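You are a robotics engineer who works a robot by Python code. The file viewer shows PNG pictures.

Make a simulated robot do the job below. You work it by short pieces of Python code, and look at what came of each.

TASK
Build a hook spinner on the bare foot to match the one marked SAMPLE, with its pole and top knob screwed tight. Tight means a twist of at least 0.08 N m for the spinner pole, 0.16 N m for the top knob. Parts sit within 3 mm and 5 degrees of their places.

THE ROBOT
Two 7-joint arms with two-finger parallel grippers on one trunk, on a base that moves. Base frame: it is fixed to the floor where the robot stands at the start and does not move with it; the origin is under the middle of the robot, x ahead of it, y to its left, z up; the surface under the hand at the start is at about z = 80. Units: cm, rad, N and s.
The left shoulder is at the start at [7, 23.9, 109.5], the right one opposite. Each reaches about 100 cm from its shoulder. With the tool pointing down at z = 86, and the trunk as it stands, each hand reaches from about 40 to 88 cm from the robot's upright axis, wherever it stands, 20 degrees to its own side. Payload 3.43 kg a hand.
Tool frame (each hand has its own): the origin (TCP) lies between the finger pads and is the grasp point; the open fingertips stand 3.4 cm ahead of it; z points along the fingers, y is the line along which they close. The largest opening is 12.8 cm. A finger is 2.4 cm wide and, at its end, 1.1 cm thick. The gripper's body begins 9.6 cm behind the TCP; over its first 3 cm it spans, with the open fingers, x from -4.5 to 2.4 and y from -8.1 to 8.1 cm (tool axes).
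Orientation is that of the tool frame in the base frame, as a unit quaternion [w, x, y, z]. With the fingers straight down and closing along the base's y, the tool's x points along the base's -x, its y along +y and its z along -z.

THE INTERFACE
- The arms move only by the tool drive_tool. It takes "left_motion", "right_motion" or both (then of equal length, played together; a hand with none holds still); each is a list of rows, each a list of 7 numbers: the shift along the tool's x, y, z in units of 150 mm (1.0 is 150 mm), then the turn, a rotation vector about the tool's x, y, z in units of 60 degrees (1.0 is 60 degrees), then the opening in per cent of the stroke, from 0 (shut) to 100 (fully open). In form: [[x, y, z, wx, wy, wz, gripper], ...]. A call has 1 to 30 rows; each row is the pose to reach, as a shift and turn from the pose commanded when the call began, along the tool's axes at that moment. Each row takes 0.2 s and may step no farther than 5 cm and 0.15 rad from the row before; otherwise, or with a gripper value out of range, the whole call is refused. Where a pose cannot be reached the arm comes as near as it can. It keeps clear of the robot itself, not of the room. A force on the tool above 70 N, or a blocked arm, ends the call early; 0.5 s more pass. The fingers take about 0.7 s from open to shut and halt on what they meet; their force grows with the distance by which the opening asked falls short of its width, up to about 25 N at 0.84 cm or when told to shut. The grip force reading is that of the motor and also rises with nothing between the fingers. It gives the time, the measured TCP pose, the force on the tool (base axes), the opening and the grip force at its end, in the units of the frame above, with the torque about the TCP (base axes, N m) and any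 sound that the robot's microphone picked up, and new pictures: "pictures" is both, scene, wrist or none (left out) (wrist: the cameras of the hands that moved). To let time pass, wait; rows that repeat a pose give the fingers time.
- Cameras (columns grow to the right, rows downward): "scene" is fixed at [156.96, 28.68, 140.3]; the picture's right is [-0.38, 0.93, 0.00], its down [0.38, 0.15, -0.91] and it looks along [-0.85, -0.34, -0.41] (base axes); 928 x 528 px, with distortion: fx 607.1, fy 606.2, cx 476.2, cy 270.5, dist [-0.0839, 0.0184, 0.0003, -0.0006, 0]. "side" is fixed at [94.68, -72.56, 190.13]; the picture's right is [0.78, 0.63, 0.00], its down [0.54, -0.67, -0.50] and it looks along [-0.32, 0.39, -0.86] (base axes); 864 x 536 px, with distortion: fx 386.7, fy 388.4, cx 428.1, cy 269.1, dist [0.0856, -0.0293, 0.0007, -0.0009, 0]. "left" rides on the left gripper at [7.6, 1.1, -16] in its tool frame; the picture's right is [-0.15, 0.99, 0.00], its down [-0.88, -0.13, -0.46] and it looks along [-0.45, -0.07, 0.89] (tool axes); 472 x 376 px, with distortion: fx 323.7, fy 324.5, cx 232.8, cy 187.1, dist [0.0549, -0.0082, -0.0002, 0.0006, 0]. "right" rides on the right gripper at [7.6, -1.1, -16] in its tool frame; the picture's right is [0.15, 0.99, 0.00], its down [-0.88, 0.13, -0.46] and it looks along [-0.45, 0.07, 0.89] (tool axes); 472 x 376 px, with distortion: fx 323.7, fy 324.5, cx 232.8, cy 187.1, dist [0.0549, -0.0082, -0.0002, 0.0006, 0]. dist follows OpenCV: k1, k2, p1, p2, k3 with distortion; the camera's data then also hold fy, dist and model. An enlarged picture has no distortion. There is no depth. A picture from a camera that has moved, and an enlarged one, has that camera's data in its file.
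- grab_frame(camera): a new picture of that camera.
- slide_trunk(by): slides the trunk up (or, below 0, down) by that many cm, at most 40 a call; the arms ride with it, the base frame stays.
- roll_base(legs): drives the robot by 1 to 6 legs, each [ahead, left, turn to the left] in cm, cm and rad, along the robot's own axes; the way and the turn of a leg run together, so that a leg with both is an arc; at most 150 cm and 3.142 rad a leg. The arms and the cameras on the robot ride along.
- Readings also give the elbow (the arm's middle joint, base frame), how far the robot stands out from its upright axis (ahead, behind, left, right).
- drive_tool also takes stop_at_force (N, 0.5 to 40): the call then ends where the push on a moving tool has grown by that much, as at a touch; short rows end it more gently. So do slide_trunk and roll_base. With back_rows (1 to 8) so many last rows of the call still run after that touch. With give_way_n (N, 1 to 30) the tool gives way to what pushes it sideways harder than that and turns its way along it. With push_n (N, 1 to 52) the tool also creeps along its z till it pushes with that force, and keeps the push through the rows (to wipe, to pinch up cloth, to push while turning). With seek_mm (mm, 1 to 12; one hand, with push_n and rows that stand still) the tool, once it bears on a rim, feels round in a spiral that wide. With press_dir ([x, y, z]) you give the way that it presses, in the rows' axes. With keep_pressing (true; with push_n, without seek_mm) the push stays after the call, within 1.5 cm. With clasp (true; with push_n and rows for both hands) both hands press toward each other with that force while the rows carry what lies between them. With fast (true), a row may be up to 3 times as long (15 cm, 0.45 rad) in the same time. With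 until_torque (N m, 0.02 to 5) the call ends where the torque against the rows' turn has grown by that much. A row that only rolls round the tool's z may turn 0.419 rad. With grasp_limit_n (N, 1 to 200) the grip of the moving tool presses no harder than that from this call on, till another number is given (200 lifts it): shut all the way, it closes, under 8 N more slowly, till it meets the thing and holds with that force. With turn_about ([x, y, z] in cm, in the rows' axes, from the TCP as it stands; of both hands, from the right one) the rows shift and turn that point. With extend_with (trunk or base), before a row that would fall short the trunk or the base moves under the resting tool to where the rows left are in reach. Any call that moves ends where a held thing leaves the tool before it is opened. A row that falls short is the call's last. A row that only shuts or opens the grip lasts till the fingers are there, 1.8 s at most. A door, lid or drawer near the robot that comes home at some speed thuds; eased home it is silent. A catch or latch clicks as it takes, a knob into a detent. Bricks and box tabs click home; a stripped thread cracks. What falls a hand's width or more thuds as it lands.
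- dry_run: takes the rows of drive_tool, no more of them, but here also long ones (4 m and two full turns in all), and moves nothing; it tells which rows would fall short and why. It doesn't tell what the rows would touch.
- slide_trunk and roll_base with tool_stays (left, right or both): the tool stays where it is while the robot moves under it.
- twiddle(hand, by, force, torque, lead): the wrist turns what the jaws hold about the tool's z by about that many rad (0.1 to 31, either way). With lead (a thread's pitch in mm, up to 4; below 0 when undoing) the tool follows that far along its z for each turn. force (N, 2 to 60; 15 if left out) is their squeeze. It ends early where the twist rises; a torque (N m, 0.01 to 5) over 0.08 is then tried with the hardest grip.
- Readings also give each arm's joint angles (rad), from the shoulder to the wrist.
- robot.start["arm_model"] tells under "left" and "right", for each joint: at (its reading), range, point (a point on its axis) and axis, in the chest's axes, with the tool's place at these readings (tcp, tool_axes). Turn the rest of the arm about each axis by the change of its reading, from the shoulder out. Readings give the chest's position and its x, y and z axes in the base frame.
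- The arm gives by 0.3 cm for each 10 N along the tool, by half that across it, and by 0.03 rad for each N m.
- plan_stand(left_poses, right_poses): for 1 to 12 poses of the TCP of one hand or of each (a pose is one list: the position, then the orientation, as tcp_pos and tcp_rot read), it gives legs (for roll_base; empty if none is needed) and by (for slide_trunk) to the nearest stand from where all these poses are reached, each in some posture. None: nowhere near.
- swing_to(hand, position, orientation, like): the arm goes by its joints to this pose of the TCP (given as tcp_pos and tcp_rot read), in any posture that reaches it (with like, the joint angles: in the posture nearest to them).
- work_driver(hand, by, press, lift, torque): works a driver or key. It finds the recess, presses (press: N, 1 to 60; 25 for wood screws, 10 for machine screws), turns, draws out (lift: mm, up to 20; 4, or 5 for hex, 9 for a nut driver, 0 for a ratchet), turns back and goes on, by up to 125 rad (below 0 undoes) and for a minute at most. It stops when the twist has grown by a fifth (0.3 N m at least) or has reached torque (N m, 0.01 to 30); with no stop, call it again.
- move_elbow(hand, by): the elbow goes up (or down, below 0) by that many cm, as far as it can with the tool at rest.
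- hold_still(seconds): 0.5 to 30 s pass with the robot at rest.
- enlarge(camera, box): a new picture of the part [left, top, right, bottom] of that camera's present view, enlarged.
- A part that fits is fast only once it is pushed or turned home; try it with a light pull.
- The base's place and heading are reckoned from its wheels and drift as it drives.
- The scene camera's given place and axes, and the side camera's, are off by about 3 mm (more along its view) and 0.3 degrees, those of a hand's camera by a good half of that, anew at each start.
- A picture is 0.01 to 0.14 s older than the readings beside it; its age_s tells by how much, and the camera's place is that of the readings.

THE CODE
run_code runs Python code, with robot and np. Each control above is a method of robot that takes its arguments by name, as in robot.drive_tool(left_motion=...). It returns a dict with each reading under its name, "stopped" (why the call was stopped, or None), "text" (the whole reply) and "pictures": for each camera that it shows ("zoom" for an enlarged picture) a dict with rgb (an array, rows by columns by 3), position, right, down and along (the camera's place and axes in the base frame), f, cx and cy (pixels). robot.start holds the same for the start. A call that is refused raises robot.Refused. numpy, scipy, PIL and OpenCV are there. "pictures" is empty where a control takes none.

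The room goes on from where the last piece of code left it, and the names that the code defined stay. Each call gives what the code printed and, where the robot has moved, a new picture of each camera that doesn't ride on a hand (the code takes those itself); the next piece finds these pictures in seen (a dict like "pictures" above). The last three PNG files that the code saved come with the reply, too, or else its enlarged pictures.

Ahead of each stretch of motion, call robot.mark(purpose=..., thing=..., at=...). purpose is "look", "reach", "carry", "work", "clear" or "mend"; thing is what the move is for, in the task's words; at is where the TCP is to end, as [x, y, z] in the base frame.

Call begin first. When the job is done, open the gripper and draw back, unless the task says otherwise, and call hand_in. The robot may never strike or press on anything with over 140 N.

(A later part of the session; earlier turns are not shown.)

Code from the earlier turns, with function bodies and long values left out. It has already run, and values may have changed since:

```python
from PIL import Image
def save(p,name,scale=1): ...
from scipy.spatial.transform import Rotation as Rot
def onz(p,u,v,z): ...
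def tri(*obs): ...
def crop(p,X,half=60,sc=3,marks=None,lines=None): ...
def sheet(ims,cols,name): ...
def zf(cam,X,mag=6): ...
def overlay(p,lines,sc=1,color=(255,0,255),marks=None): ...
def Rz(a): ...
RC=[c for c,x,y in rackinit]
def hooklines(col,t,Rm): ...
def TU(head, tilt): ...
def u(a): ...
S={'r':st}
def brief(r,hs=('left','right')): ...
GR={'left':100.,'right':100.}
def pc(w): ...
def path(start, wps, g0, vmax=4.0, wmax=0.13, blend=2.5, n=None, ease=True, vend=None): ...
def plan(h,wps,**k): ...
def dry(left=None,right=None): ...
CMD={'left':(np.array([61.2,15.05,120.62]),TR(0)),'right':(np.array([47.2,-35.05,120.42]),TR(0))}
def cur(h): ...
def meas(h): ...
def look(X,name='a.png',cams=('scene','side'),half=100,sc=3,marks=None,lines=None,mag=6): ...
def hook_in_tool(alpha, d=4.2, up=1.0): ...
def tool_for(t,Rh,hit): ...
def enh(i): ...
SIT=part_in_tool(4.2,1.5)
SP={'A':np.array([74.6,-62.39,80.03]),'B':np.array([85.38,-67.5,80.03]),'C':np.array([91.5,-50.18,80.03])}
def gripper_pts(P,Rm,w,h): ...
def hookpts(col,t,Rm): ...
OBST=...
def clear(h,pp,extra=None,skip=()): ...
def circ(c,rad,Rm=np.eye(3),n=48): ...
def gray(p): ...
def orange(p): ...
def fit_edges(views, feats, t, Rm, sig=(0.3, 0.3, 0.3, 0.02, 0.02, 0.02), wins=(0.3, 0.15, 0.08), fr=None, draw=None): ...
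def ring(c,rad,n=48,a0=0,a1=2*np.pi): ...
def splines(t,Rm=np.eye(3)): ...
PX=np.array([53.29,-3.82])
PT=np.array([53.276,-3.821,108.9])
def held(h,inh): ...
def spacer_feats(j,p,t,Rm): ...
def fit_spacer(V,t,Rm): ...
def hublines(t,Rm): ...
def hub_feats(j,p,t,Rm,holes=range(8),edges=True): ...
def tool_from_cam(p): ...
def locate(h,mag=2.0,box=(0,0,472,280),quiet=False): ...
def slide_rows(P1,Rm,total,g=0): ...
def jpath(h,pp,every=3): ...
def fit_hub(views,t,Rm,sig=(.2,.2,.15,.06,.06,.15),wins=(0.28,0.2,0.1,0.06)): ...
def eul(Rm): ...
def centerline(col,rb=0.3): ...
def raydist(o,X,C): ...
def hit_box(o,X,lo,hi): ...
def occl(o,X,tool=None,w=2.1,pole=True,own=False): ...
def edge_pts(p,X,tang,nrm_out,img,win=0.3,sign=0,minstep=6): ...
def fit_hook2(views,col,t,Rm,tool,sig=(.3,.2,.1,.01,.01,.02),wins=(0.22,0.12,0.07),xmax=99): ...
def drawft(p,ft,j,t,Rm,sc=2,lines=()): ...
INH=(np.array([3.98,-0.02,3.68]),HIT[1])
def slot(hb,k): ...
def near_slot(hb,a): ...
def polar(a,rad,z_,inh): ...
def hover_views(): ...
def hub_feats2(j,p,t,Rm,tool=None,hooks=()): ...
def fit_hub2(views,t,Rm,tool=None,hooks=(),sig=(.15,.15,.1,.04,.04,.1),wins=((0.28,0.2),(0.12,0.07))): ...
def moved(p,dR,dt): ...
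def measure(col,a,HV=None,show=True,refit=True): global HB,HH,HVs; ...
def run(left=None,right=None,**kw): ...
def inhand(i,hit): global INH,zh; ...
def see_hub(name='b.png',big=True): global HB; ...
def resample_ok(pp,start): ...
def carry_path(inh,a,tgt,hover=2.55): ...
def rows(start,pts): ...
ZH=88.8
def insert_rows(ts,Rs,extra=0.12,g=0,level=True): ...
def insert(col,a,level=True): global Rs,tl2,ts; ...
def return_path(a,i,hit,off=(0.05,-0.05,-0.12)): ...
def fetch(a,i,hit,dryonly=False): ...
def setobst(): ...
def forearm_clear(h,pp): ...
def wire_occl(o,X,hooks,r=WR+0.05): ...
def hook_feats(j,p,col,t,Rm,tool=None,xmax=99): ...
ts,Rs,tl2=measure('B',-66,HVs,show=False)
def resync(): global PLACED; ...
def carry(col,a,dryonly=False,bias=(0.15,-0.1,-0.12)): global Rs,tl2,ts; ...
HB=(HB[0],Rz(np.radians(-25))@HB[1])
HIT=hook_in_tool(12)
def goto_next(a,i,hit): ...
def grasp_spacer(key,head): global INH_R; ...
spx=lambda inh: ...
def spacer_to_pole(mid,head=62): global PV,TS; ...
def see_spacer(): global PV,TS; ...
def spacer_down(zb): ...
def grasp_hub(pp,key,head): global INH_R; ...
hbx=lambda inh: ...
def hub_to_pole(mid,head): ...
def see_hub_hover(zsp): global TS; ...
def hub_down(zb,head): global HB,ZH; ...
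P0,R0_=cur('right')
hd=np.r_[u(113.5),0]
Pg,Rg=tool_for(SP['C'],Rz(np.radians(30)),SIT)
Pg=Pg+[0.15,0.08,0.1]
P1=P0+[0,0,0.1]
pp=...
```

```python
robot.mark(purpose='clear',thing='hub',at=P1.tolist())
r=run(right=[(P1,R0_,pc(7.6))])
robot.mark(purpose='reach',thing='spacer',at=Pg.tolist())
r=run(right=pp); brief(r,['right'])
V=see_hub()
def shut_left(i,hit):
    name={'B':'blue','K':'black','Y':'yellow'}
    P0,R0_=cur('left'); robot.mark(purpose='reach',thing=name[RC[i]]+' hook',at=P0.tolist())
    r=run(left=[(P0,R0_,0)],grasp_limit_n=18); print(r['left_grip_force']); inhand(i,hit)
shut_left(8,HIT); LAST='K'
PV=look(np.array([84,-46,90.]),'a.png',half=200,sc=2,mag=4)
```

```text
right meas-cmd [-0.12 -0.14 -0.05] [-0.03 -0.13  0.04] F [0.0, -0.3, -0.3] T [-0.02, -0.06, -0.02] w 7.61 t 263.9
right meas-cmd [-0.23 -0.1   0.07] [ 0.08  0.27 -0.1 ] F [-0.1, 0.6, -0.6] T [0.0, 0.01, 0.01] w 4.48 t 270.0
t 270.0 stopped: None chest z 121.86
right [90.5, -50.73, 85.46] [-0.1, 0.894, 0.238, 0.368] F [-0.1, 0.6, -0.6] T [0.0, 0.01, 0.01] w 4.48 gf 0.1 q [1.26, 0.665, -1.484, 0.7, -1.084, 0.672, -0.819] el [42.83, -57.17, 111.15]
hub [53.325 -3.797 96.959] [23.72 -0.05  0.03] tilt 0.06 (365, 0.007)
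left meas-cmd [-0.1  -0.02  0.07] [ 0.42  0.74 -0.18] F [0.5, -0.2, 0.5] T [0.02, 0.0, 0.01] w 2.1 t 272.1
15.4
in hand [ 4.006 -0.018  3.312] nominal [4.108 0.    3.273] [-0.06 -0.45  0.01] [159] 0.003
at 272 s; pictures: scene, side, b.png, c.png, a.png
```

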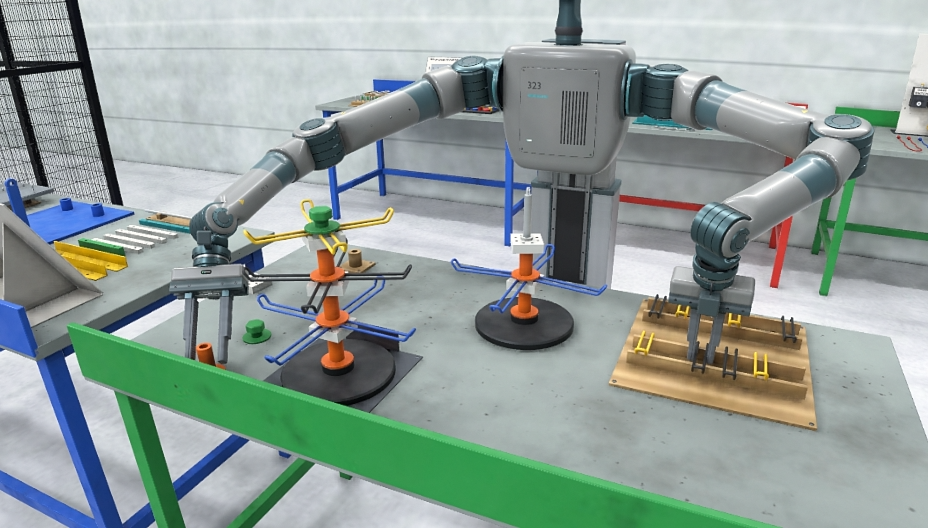

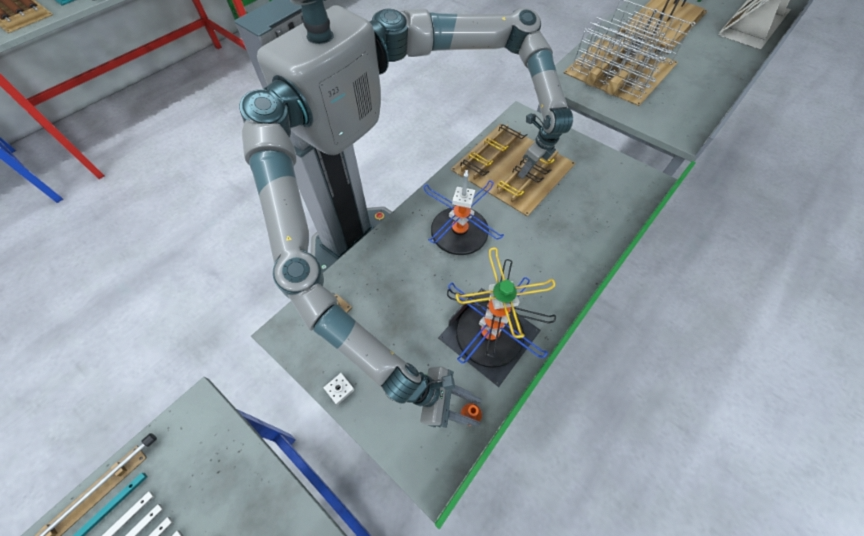

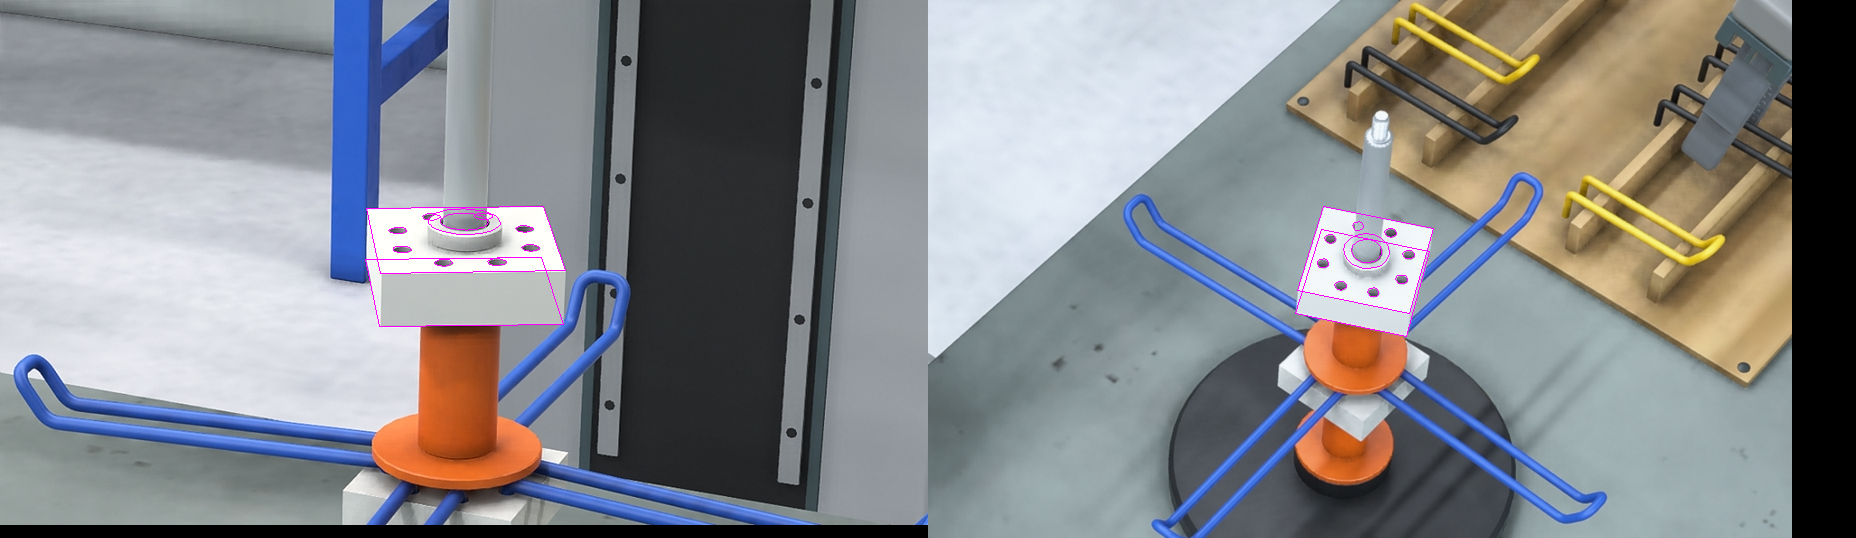

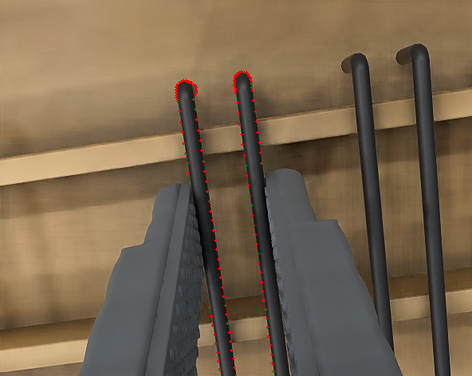

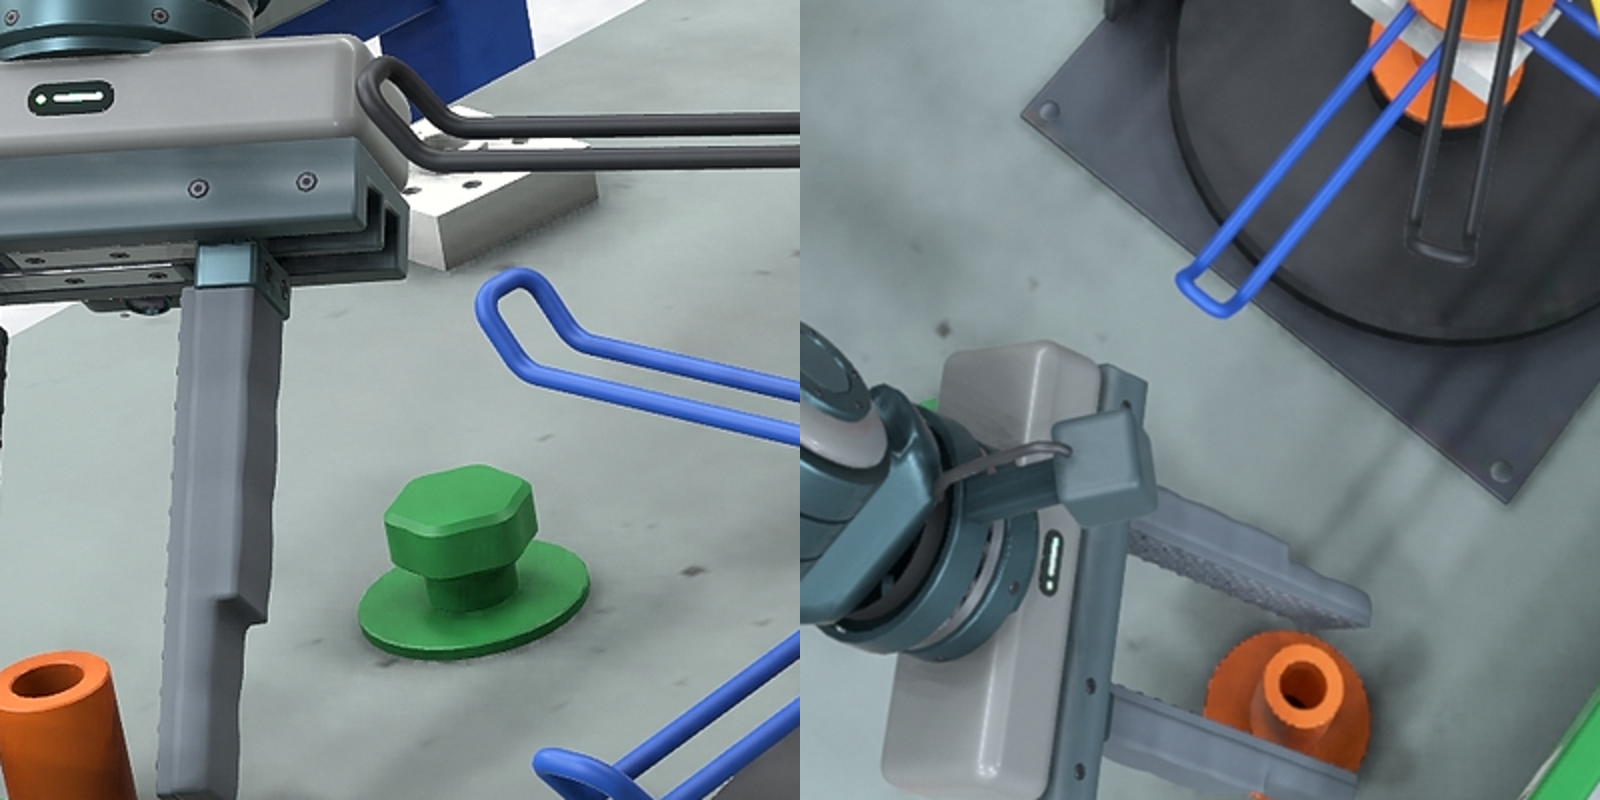

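```python
ZH=96.97
def syncR(h='left'):
    CMD[h]=(CMD[h][0],meas(h)[1])
def level_inh():
    global INH
    syncR(); Rt=meas('left')[1]; yaw=np.arctan2(*(Rt@INH[1])[1::-1,0]); INH=(INH[0],Rt.T@Rz(yaw))
def carry_path(inh,a,tgt,hover=2.55):
    P0,R0_=cur('left'); t,Rk=tgt; zc=t[2]+5.0; W=[]
    W.append((P0+[0,0,6.0 if zc<98 else 7.5],R0_,0))
    def at(pos_a,rad,head,z_): return (*tool_for(np.r_[PX+rad*u(pos_a),z_],Rz(np.radians(head)),inh),0)
    if a<0: W+=[at(60,11,a*0.2,zc),at(0,5.5,a*0.65,zc+0.3)]
    elif a<70: W+=[at(a+35,9,a*0.8,zc-0.3)]
    elif a<160: W+=[at(92,10,a*0.84,zc-0.3)]
    else: W+=[at(88,17,a*0.45,zc-2),at(100,6.5,a*0.80,zc+0.2),at(a-45,4.0,a*0.95,zc+0.1)]
    W.append((*tool_for(t+Rk@[0.9,0,0]+[0,0,4.6],Rk,inh),0))
    W.append((*tool_for(t+Rk@[0,0,hover],Rk,inh),0))
    return plan('left',W,vmax=3.8,wmax=0.146,blend=1.6)
level_inh()
pp=carry('K',23.7,dryonly=True)
```

```text
clearance {'sample': (16.5, 13), 'pole': (2.3, 13), 'built': (5.0, 7), 'knob': (52.1, 13)} lowest 83.02 rows 14
(np.float64(3.7242792318539104), 0.0469277617754437)
every row is in reach
[[53.2, 30.6, 84.3], [53.2, 30.6, 86.9], [53.3, 30.0, 90.3], [53.8, 27.1, 92.3], [54.4, 23.6, 94.0], [55.0, 20.1, 95.7], [55.6, 16.6, 97.4], [56.2, 13.1, 99.1], [56.9, 9.7, 100.8], [57.5, 6.2, 102.4], [57.5, 2.6, 103.5], [56.6, -1.0, 103.4], [55.7, -2.7, 102.3], [55.3, -3.1, 101.4]]
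at 272 s; pictures: scene, side
```

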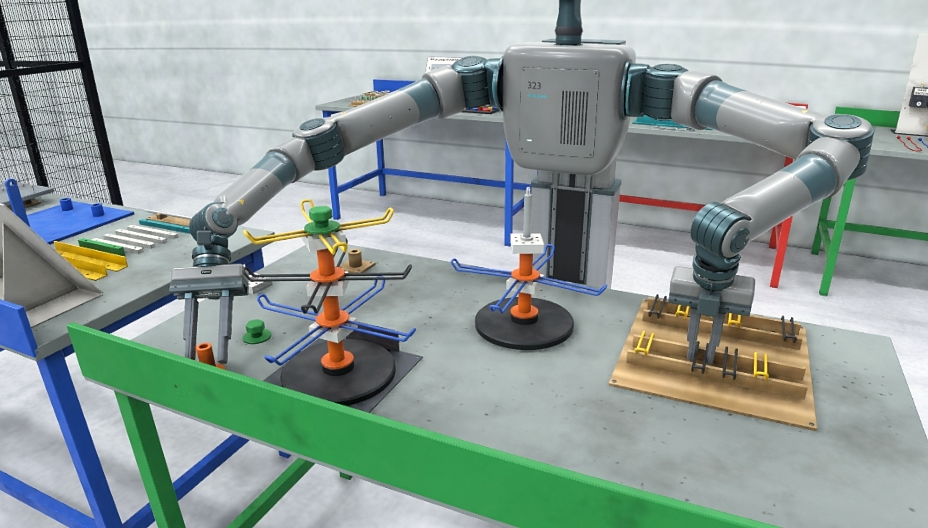

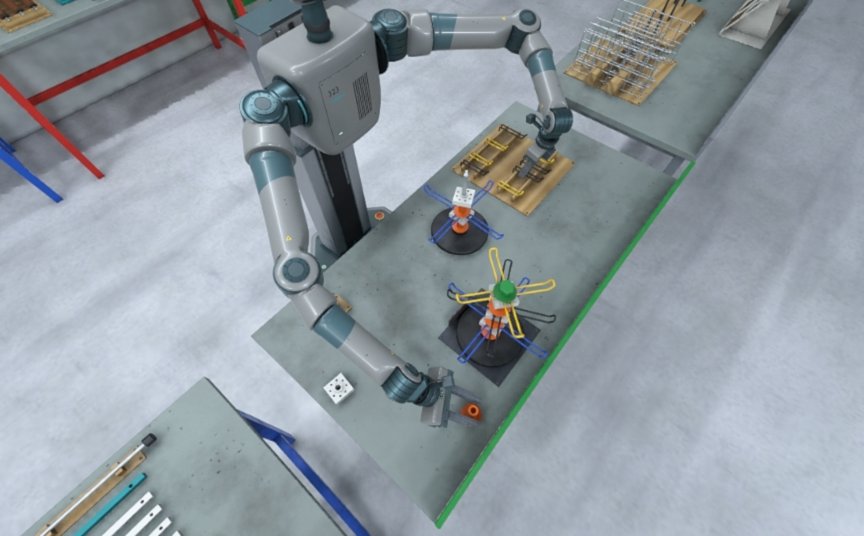

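```python
pp=carry('K',23.7)
```

```text
clearance {'sample': (16.5, 13), 'pole': (2.3, 13), 'built': (5.0, 7), 'knob': (52.1, 13)} lowest 83.02 rows 14
(np.float64(3.7242792318539104), 0.0469277617754437)
every row is in reach
STOP stopped in row 6 (left hand): the held thing left the tool; the commanded pose is now the measured one
left meas-cmd [0. 0. 0.] [0. 0. 0.] F [0.0, 1.1, -0.5] T [-0.08, 0.04, 0.03] w 0.0 t 273.6
[1.557, 0.944, -1.642, 1.717, -1.443, 1.641, -2.334]
Traceback (most recent call last):
  File "code48", line 39, in measure
    h2=fit_hub2([HV[2]],*HB,tool=tl,hooks=[(col,t,Rm)]+PLACED,sig=(.3,.3,.08,.002,.002,.006),wins=((0.4,0.25),(0.12,0.07)))
  File "code48", line 27, in fit_hub2
    t,Rm,n,e=fit_edges(views,ft,t,Rm,sig=sig,wins=w_)
             ~~~~~~~~~^^^^^^^^^^^^^^^^^^^^^^^^^^^^^^^
  File "code32", line 37, in fit_edges
    s=least_squares(f,x,loss='cauchy',x_scale=sg); x=s.x
  File "code32", line 36, in f
    return np.r_[np.concatenate([((proj(p,X@Rm.T+t)-uv)*n).sum(1)/sc/0.03 for p,X,uv,n,sc in A]),x/sg]
                 ~~~~~~~~~~~~~~^^^^^^^^^^^^^^^^^^^^^^^^^^^^^^^^^^^^^^^^^^^^^^^^^^^^^^^^^^^^^^^^^
ValueError: need at least one array to concatenate
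at 274 s; pictures: scene, side, 405_zoom.png, 406_zoom.png, 408_zoom.png
```

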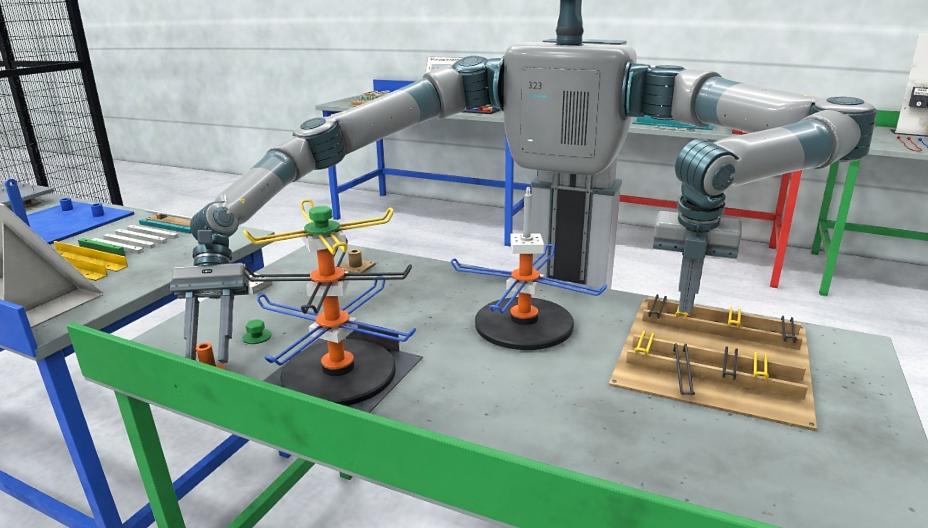

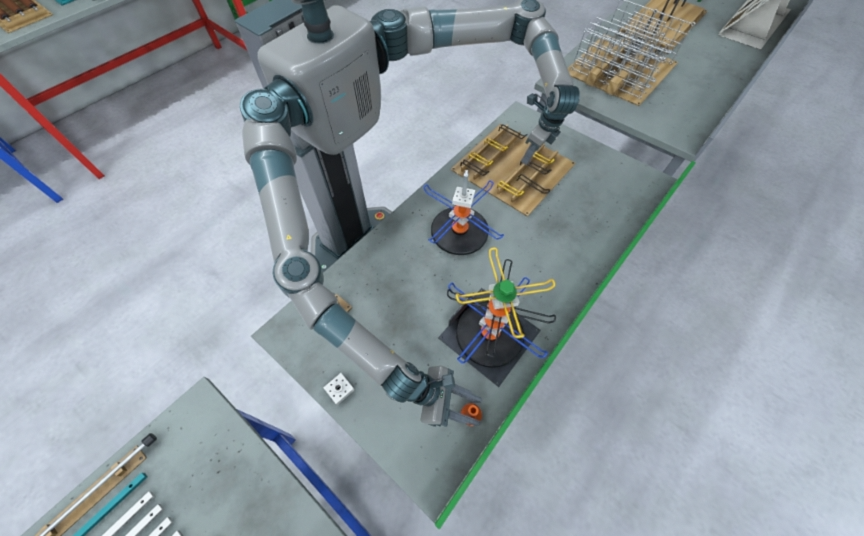

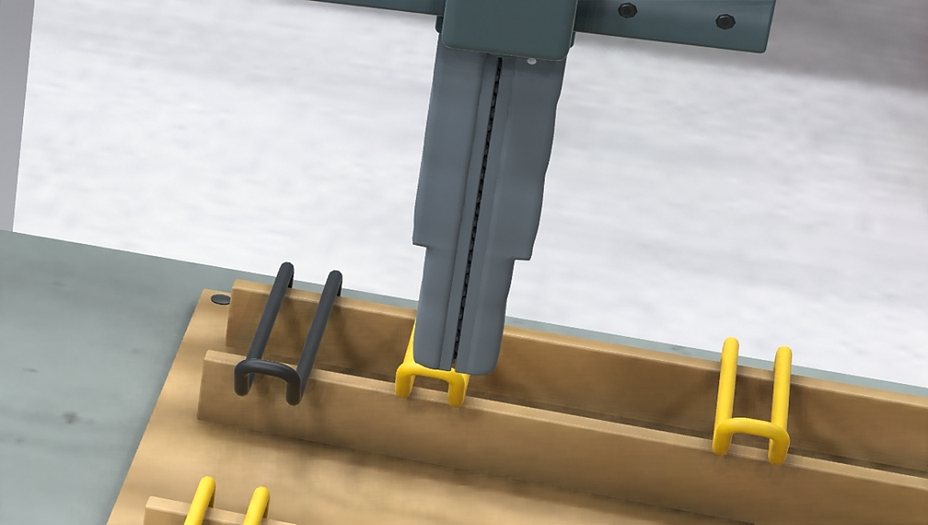

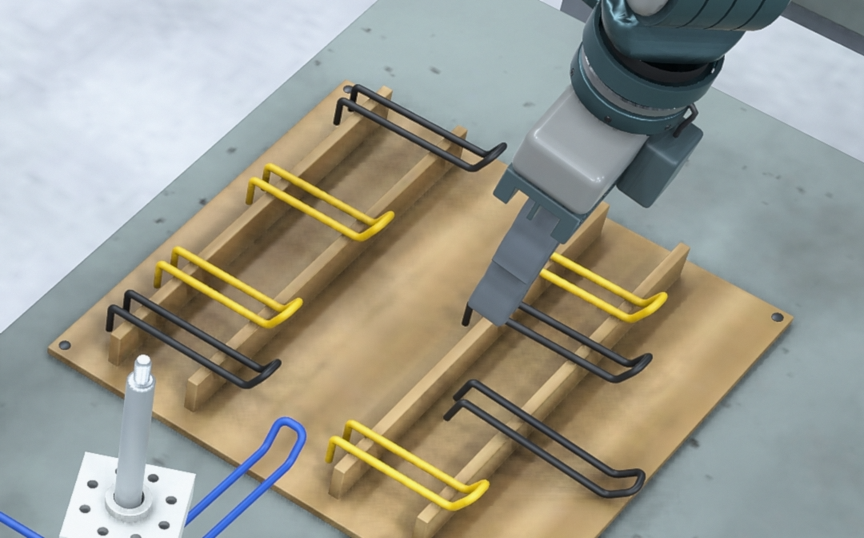

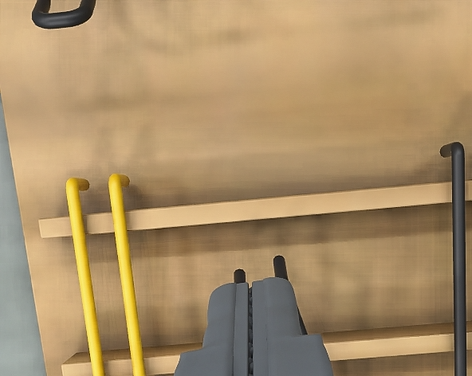

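```python
print(S['r']['text'])
A=zf('side',[63,27,82.5]); B=zf('scene',[63,27,82.5]); C=zf('left',[62,27,82.5],1.5)
sheet([Image.fromarray(A['rgb']),Image.fromarray(B['rgb'])],2,'a.png'); save(C,'b.png',2)
```

```text
time_s: 273.6
left_tcp_pos: [58.41, 26.52, 95.07]
left_tcp_rot: [-0.108, -0.017, 0.994, 0.0]
left_wrist_force: [0.0, 1.1, -0.5]
left_wrist_torque: [-0.08, 0.04, 0.03]
left_grip_width: 0.0
left_grip_force: 0.1
left_joint angles: [1.557, 0.944, -1.642, 1.717, -1.443, 1.641, -2.334]
left_elbow: [36.68, 47.6, 121.35]
right_tcp_pos: [90.61, -50.76, 85.5]
right_tcp_rot: [-0.1, 0.894, 0.239, 0.366]
right_wrist_force: [0.7, -0.4, 0.7]
right_wrist_torque: [-0.05, 0.01, 0.01]
right_grip_width: 4.48
right_grip_force: 0.0
right_joint angles: [1.262, 0.667, -1.491, 0.702, -1.079, 0.67, -0.819]
right_elbow: [42.91, -57.28, 111.21]
left joints allow a turn about the tool's z of: [0.524, -5.411]
trunk travel left (down, up): [-70.0, 24.0]
robot x, y, heading: [2.37, -9.39, -0.002]
stands out: [92.9, 29.9, 64.5, 56.2]
chest position: [2.37, -8.96, 121.87]
chest axes: [[1.0, 0.0004, -0.0042], [-0.0004, 1.0, -0.0013], [0.0042, 0.0013, 1.0]]
stopped in row 6 (left hand): the held thing left the tool; the commanded pose is now the measured one
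at 274 s; pictures: a.png, b.png
```

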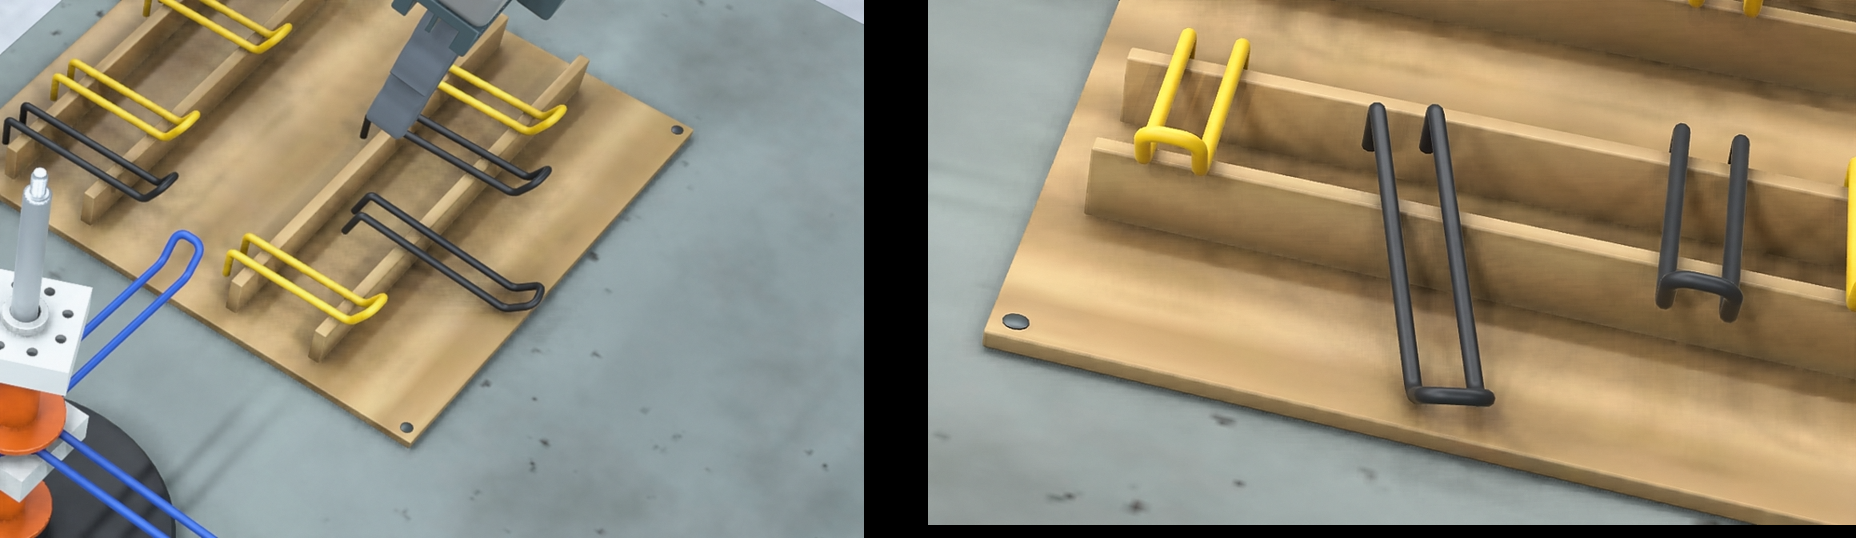

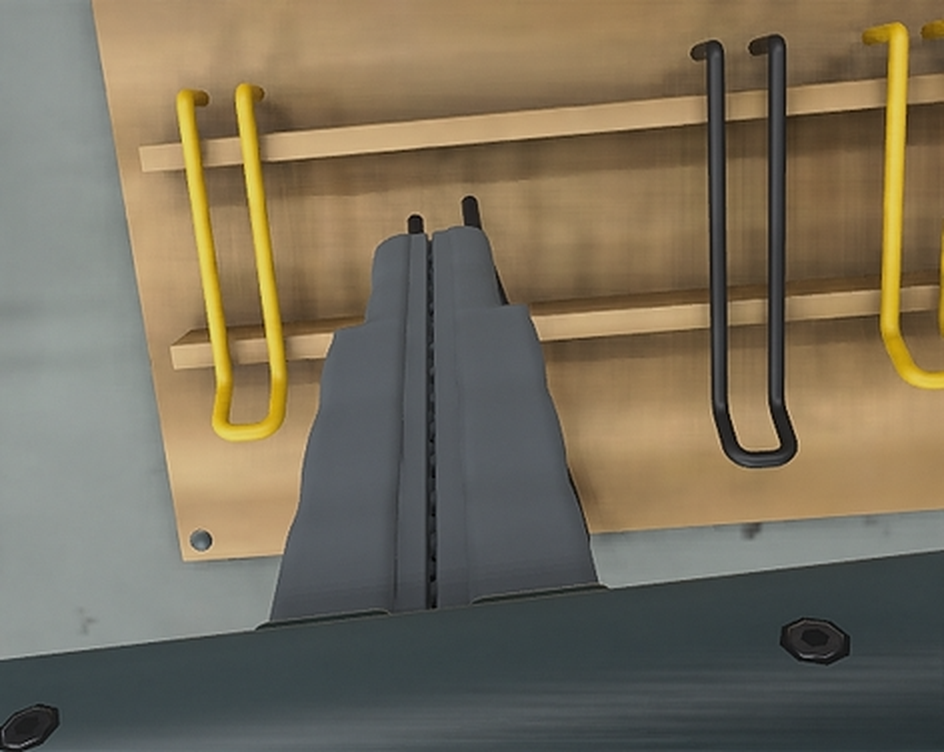

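```python
a1=tri((A,357,212),(B,448,108)); a2=tri((A,370,197),(B,507,110)); b1=tri((A,503,307),(B,486,398)); print(a1,a2,b1)
ex=b1[0]-a1[0]; ex/=np.linalg.norm(ex); ey=a2[0]-a1[0]; ey-=ex*(ey@ex); ey/=np.linalg.norm(ey)
t,Rm=(a1[0]+a2[0])/2,np.c_[ex,ey,np.cross(ex,ey)]
t,Rm,n,e,ft=fit_hook2([A,B],'K',t,Rm,None,sig=(.3,.3,.3,.05,.05,.05),wins=(0.25,0.15,0.07)); print(t,eul(Rm),n,e); FALL=(t,Rm)
sheet([drawft(p,ft,j,t,Rm,1,lines=hooklines('K',t,Rm)) for j,p in enumerate((A,B))],2,'a.png')
# rails and board
print('rail2 top corners',tri((A,318,335),(B,1096-928,142)),'rail1',tri((A,233,285),(B,1132-928,52)),'screw',tri((A,406,427),(B,1015-928,321)))
print(onz(A,312,335,83.03),onz(A,324,338,83.03),onz(A,578,58,83.03),onz(A,588,63,83.03))
```

```text
(array([57.547, 25.994, 84.493]), array([0.09, 0.09])) (array([57.451, 27.592, 84.609]), array([0.06, 0.06])) (array([67.24 , 28.398, 80.849]), array([0.06, 0.06]))
[57.596 26.794 84.632] [14.02 20.4   3.04] [225, 214] 0.016
rail2 top corners (array([60.29 , 18.003, 82.877]), array([0.09, 0.09])) rail1 (array([54.211, 18.148, 82.832]), array([0.1, 0.1])) screw (array([67.44 , 17.096, 80.651]), array([0., 0.]))
[60.122 17.554 83.03 ] [60.794 17.803 83.03 ] [60.851 47.484 83.03 ] [61.569 47.489 83.03 ]
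at 274 s; pictures: a.png
```

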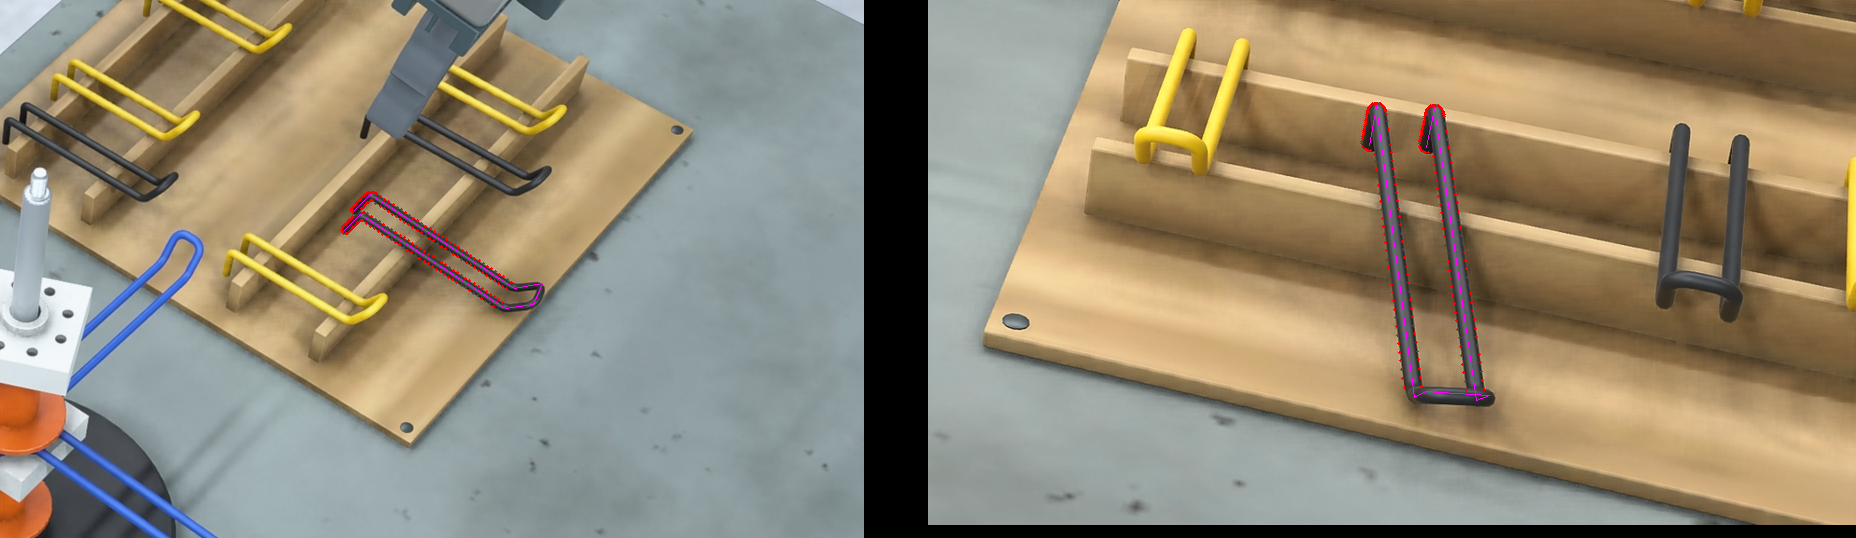

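```python
GR['left']=0
HF=hook_in_tool(-8,d=6.6,up=1.05)
Pg,Rg=tool_for(FALL[0],FALL[1],HF)
for w_ in (3.3,2.1):
    X=gripper_pts(Pg,Rg,w_,'left'); X=X[X[:,2]<85]
    xr=(X[:,:2]-[60.8,17.8])@u(-1.36); print('w',w_,'lowest',X[:,2].min().round(2),'min dist beyond rail',xr.min().round(2),'y range',X[:,1].min().round(1),X[:,1].max().round(1))
pp=plan('left',[(Pg-Rg[:,2]*5.5,Rg,pc(3.4)),(Pg,Rg,pc(3.3))],vmax=2.4,blend=1.2)
pp=[(P,Rm,max(g,pc(min(3.4,1.5*(k+1))))) for k,(P,Rm,g) in enumerate(pp)]
print(Pg,[p[0].round(1).tolist() for p in pp],[round(p[2]) for p in pp]); dry(left=pp)
robot.mark(purpose='mend',thing='black hook',at=Pg.tolist())
r=run(left=pp)
def seeheld(col,hit,name='a.png',w=2.1):
    X=cur('left')[0]+cur('left')[1]@hit[0]; Xc=cur('left')[0]+cur('left')[1]@[0,0,2.4]
    V=[zf('side',Xc),zf('scene',Xc),zf('left',X*0.5+Xc*0.5,1.6)]; tl=tool_from_cam(V[2])
    t,Rm=tl[0]+tl[1]@hit[0],tl[1]@hit[1]
    sheet([crop(V[0],Xc,150,2)[0],crop(V[1],Xc,150,2)[0],overlay(V[2],hooklines(col,t,Rm),2).crop((172,76,772,676))],3,name); return V,tl
V,tl=seeheld('K',HF)
```

```text
w 3.3 lowest 80.91 min dist beyond rail 0.51 y range 25.3 31.2
w 2.1 lowest 80.94 min dist beyond rail 0.65 y range 25.9 30.7
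[64.116 28.295 84.624] [[59.0, 26.7, 94.7], [60.3, 27.0, 93.7], [62.2, 27.5, 92.3], [64.0, 28.0, 90.9], [65.0, 28.3, 89.2], [64.6, 28.3, 87.0], [64.3, 28.3, 85.3], [64.1, 28.3, 84.6]] [12, 23, 27, 27, 27, 27, 27, 27]
every row is in reach
left meas-cmd [ 0.12 -0.07  0.04] [ 0.27 -0.   -0.36] F [-0.5, 0.0, -1.1] T [0.01, 0.02, 0.0] w 3.4 t 275.8
at 276 s; pictures: scene, side, a.png
```

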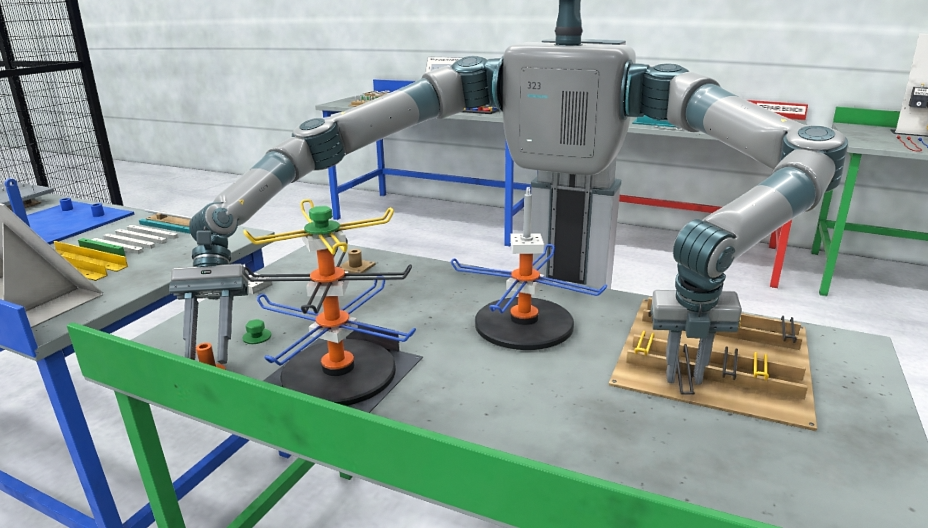

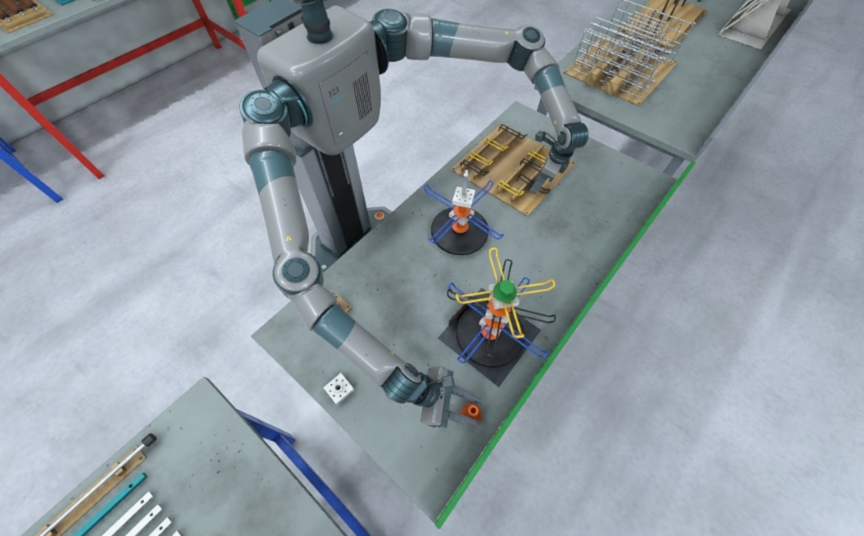

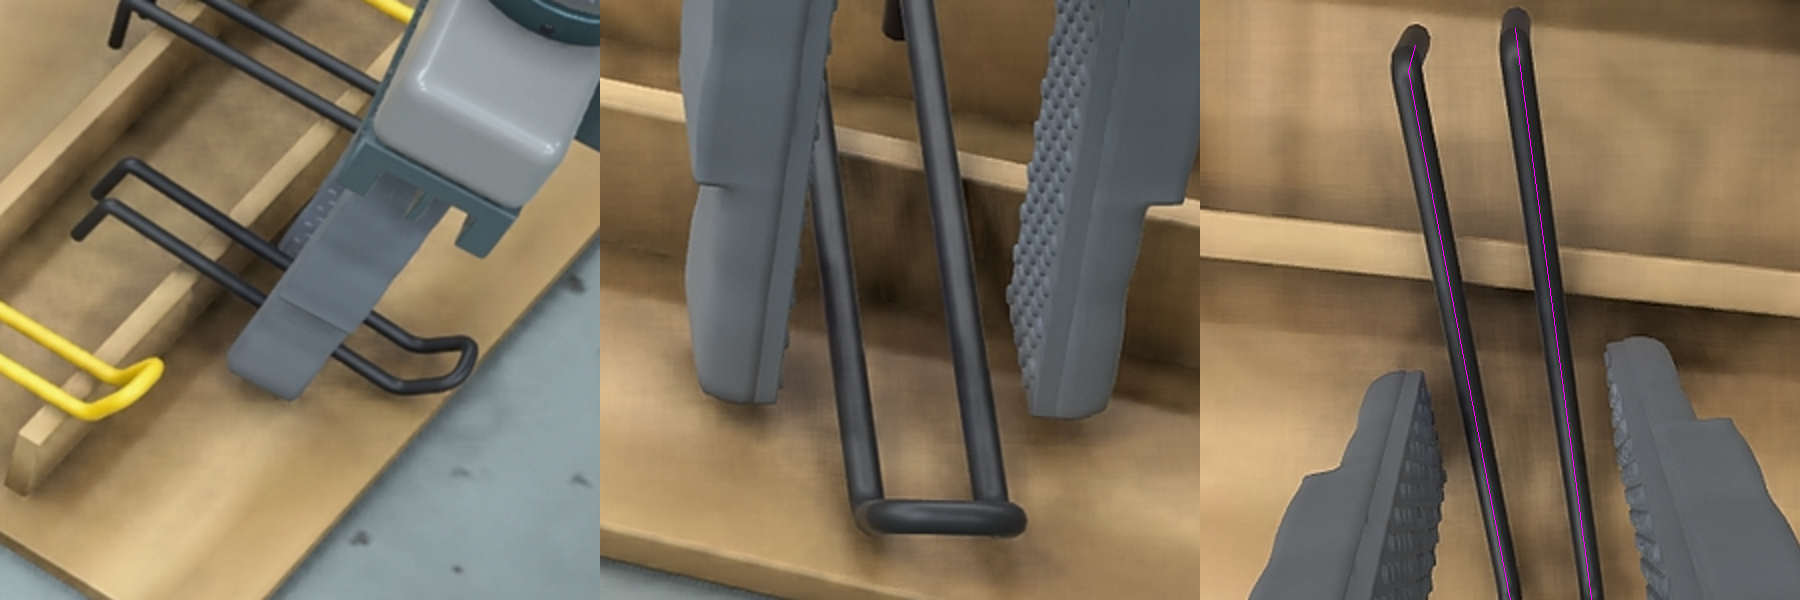

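```python
P0,R0_=cur('left')
r=run(left=[(P0+[0,0,-0.08],R0_,0)],grasp_limit_n=22); print(r['left_grip_force'])
V,tl=seeheld('K',HF)
t,Rm,n,e,ft=fit_hook2([V[2]],'K',tl[0]+tl[1]@HF[0],tl[1]@HF[1],tl,sig=(.3,.2,.15,.01,.01,.02),wins=(0.3,0.15,0.07))
print('hand',tl[1].T@(t-tl[0]),HF[0],eul(HF[1].T@tl[1].T@Rm),n,e)
t2,R2,n,e,ft=fit_hook2(V[:2],'K',FALL[0],FALL[1],tl,sig=(.3,.3,.3,.05,.05,.05)); print('fixed',t2,eul(R2),n,e,eul(HF[1].T@meas('left')[1].T@R2))
INH=(tl[1].T@(t-tl[0]),tl[1].T@Rm)
```

```text
left meas-cmd [ 0.14 -0.11  0.09] [ 0.27  0.01 -0.35] F [0.1, 1.2, 2.9] T [0.05, -0.02, -0.03] w 2.08 t 276.6
19.0
hand [ 6.629 -0.043  1.549] [6.536 0.    1.431] [ 0.16 -0.12  1.85] [226] 0.004
fixed [57.601 26.76  84.545] [13.95 19.9   4.19] [183, 72] 0.015 [ 0.2  -0.43  0.81]
at 277 s; pictures: scene, side, a.png
```

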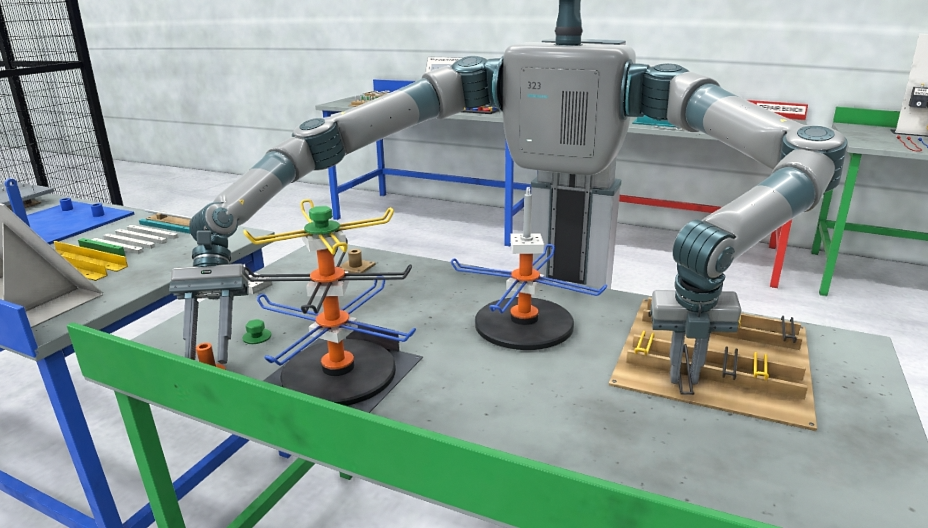

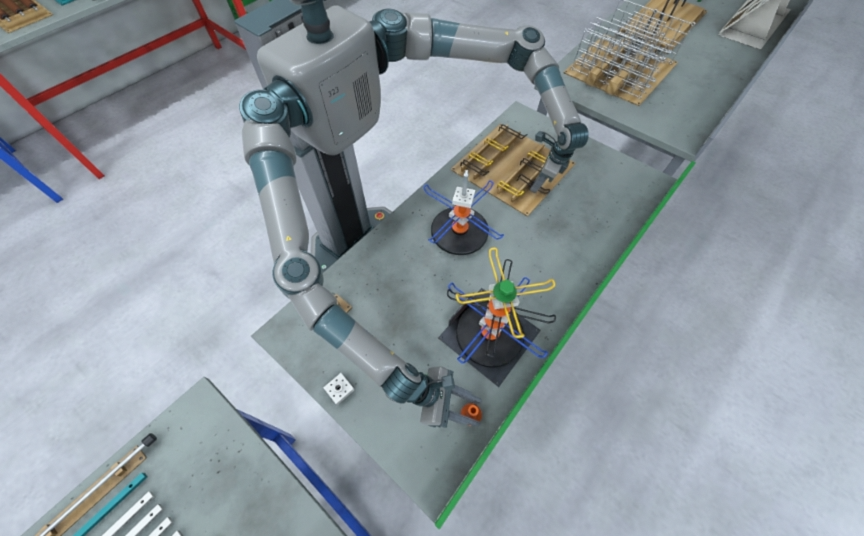

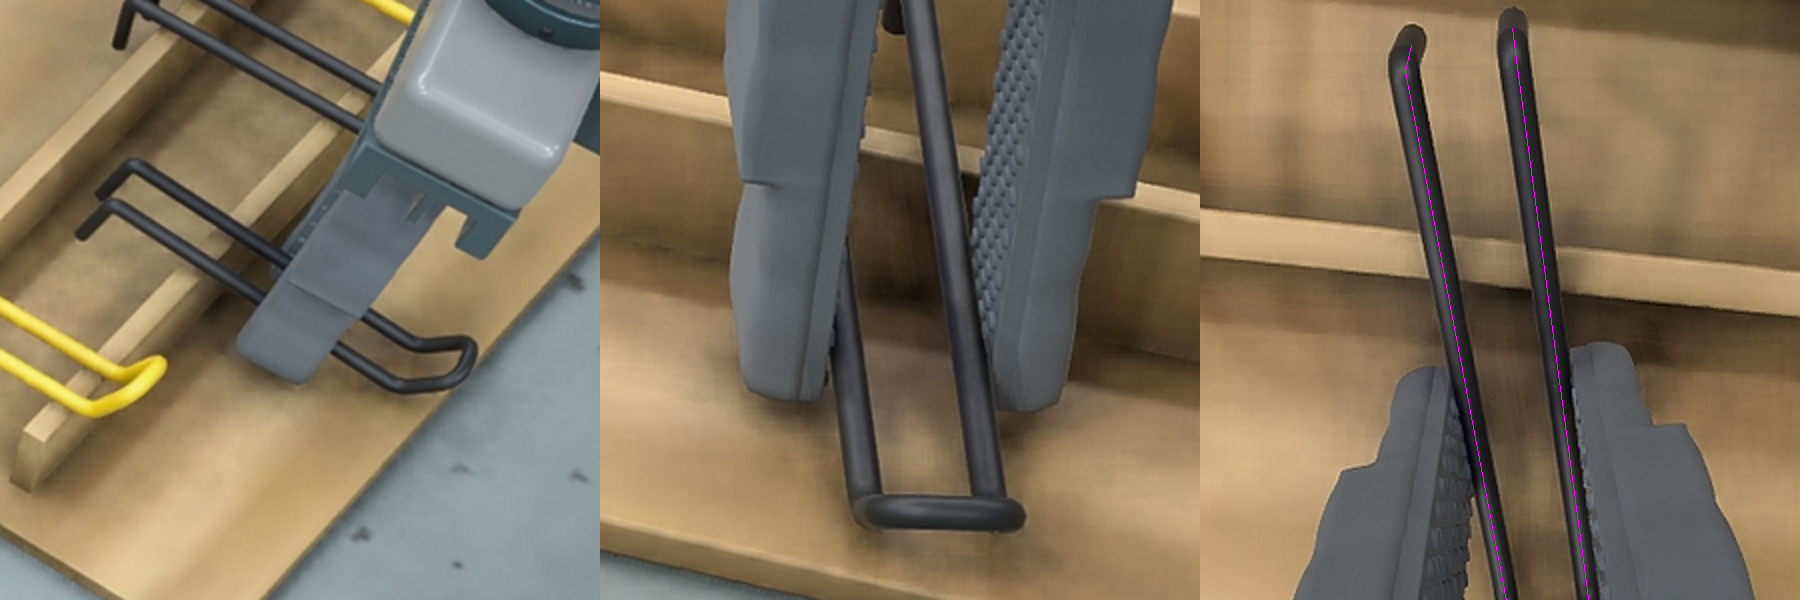

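```python
INH=(INH[0],HF[1]@Rot.from_euler('x',1.2,degrees=True).as_matrix())
VM=3.0
def carry_path(inh,a,tgt,hover=2.55):
    P0,R0_=cur('left'); t,Rk=tgt; zc=t[2]+5.0; W=[]
    W.append((P0+[0,0,6.0 if zc<98 else 7.5],R0_,0))
    def at(pos_a,rad,head,z_): return (*tool_for(np.r_[PX+rad*u(pos_a),z_],Rz(np.radians(head)),inh),0)
    if a<0: W+=[at(60,11,a*0.2,zc),at(0,5.5,a*0.65,zc+0.3)]
    elif a<70: W+=[at(a+35,9,a*0.8,zc-0.3)]
    elif a<160: W+=[at(92,10,a*0.84,zc-0.3)]
    else: W+=[at(88,17,a*0.45,zc-2),at(100,6.5,a*0.80,zc+0.2),at(a-45,4.0,a*0.95,zc+0.1)]
    W.append((*tool_for(t+Rk@[0.9,0,0]+[0,0,4.6],Rk,inh),0))
    W.append((*tool_for(t+Rk@[0,0,hover],Rk,inh),0))
    return plan('left',W,vmax=VM,wmax=0.146,blend=1.8)
def carry(col,a,dryonly=False,bias=(0.1,-0.05,-0.08),purpose='carry'):
    global ts,Rs,tl2
    name={'B':'blue','K':'black','Y':'yellow'}; resync()
    t,Rk=near_slot(HB,a); pp=carry_path(INH,a,(t+np.array(bias),Rk))
    clear('left',pp,hookpts(col,*INH)); print(resample_ok(pp,cur('left')))
    if len(pp)>30: print('too long'); return pp
    d=dry(left=pp)
    if dryonly or 'every row' not in d['text']: print([(P+Rm@INH[0]).round(1).tolist() for P,Rm,g in pp]); return pp
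    robot.mark(purpose=purpose,thing=name[col]+' hook',at=pp[-1][0].tolist())
    r=run(left=pp); print(r['left_joint angles'])
    if r['stopped']: return pp
    ts,Rs,tl2=measure(col,a,refit=False)
pp=carry('K',23.7)
```

```text
clearance {'sample': (17.5, 16), 'pole': (2.3, 16), 'built': (5.2, 8), 'knob': (52.3, 16)} lowest 81.69 rows 17
(np.float64(2.822516072475708), 0.040369733125538036)
every row is in reach
STOP stopped in row 13 (left hand): the held thing left the tool; the commanded pose is now the measured one
left meas-cmd [0. 0. 0.] [0. 0. 0.] F [0.0, 0.6, -0.7] T [-0.05, 0.01, 0.01] w 0.01 t 279.6
[1.677, 0.675, -1.585, 1.792, -1.546, 1.593, -1.719]
at 280 s; pictures: scene, side
```

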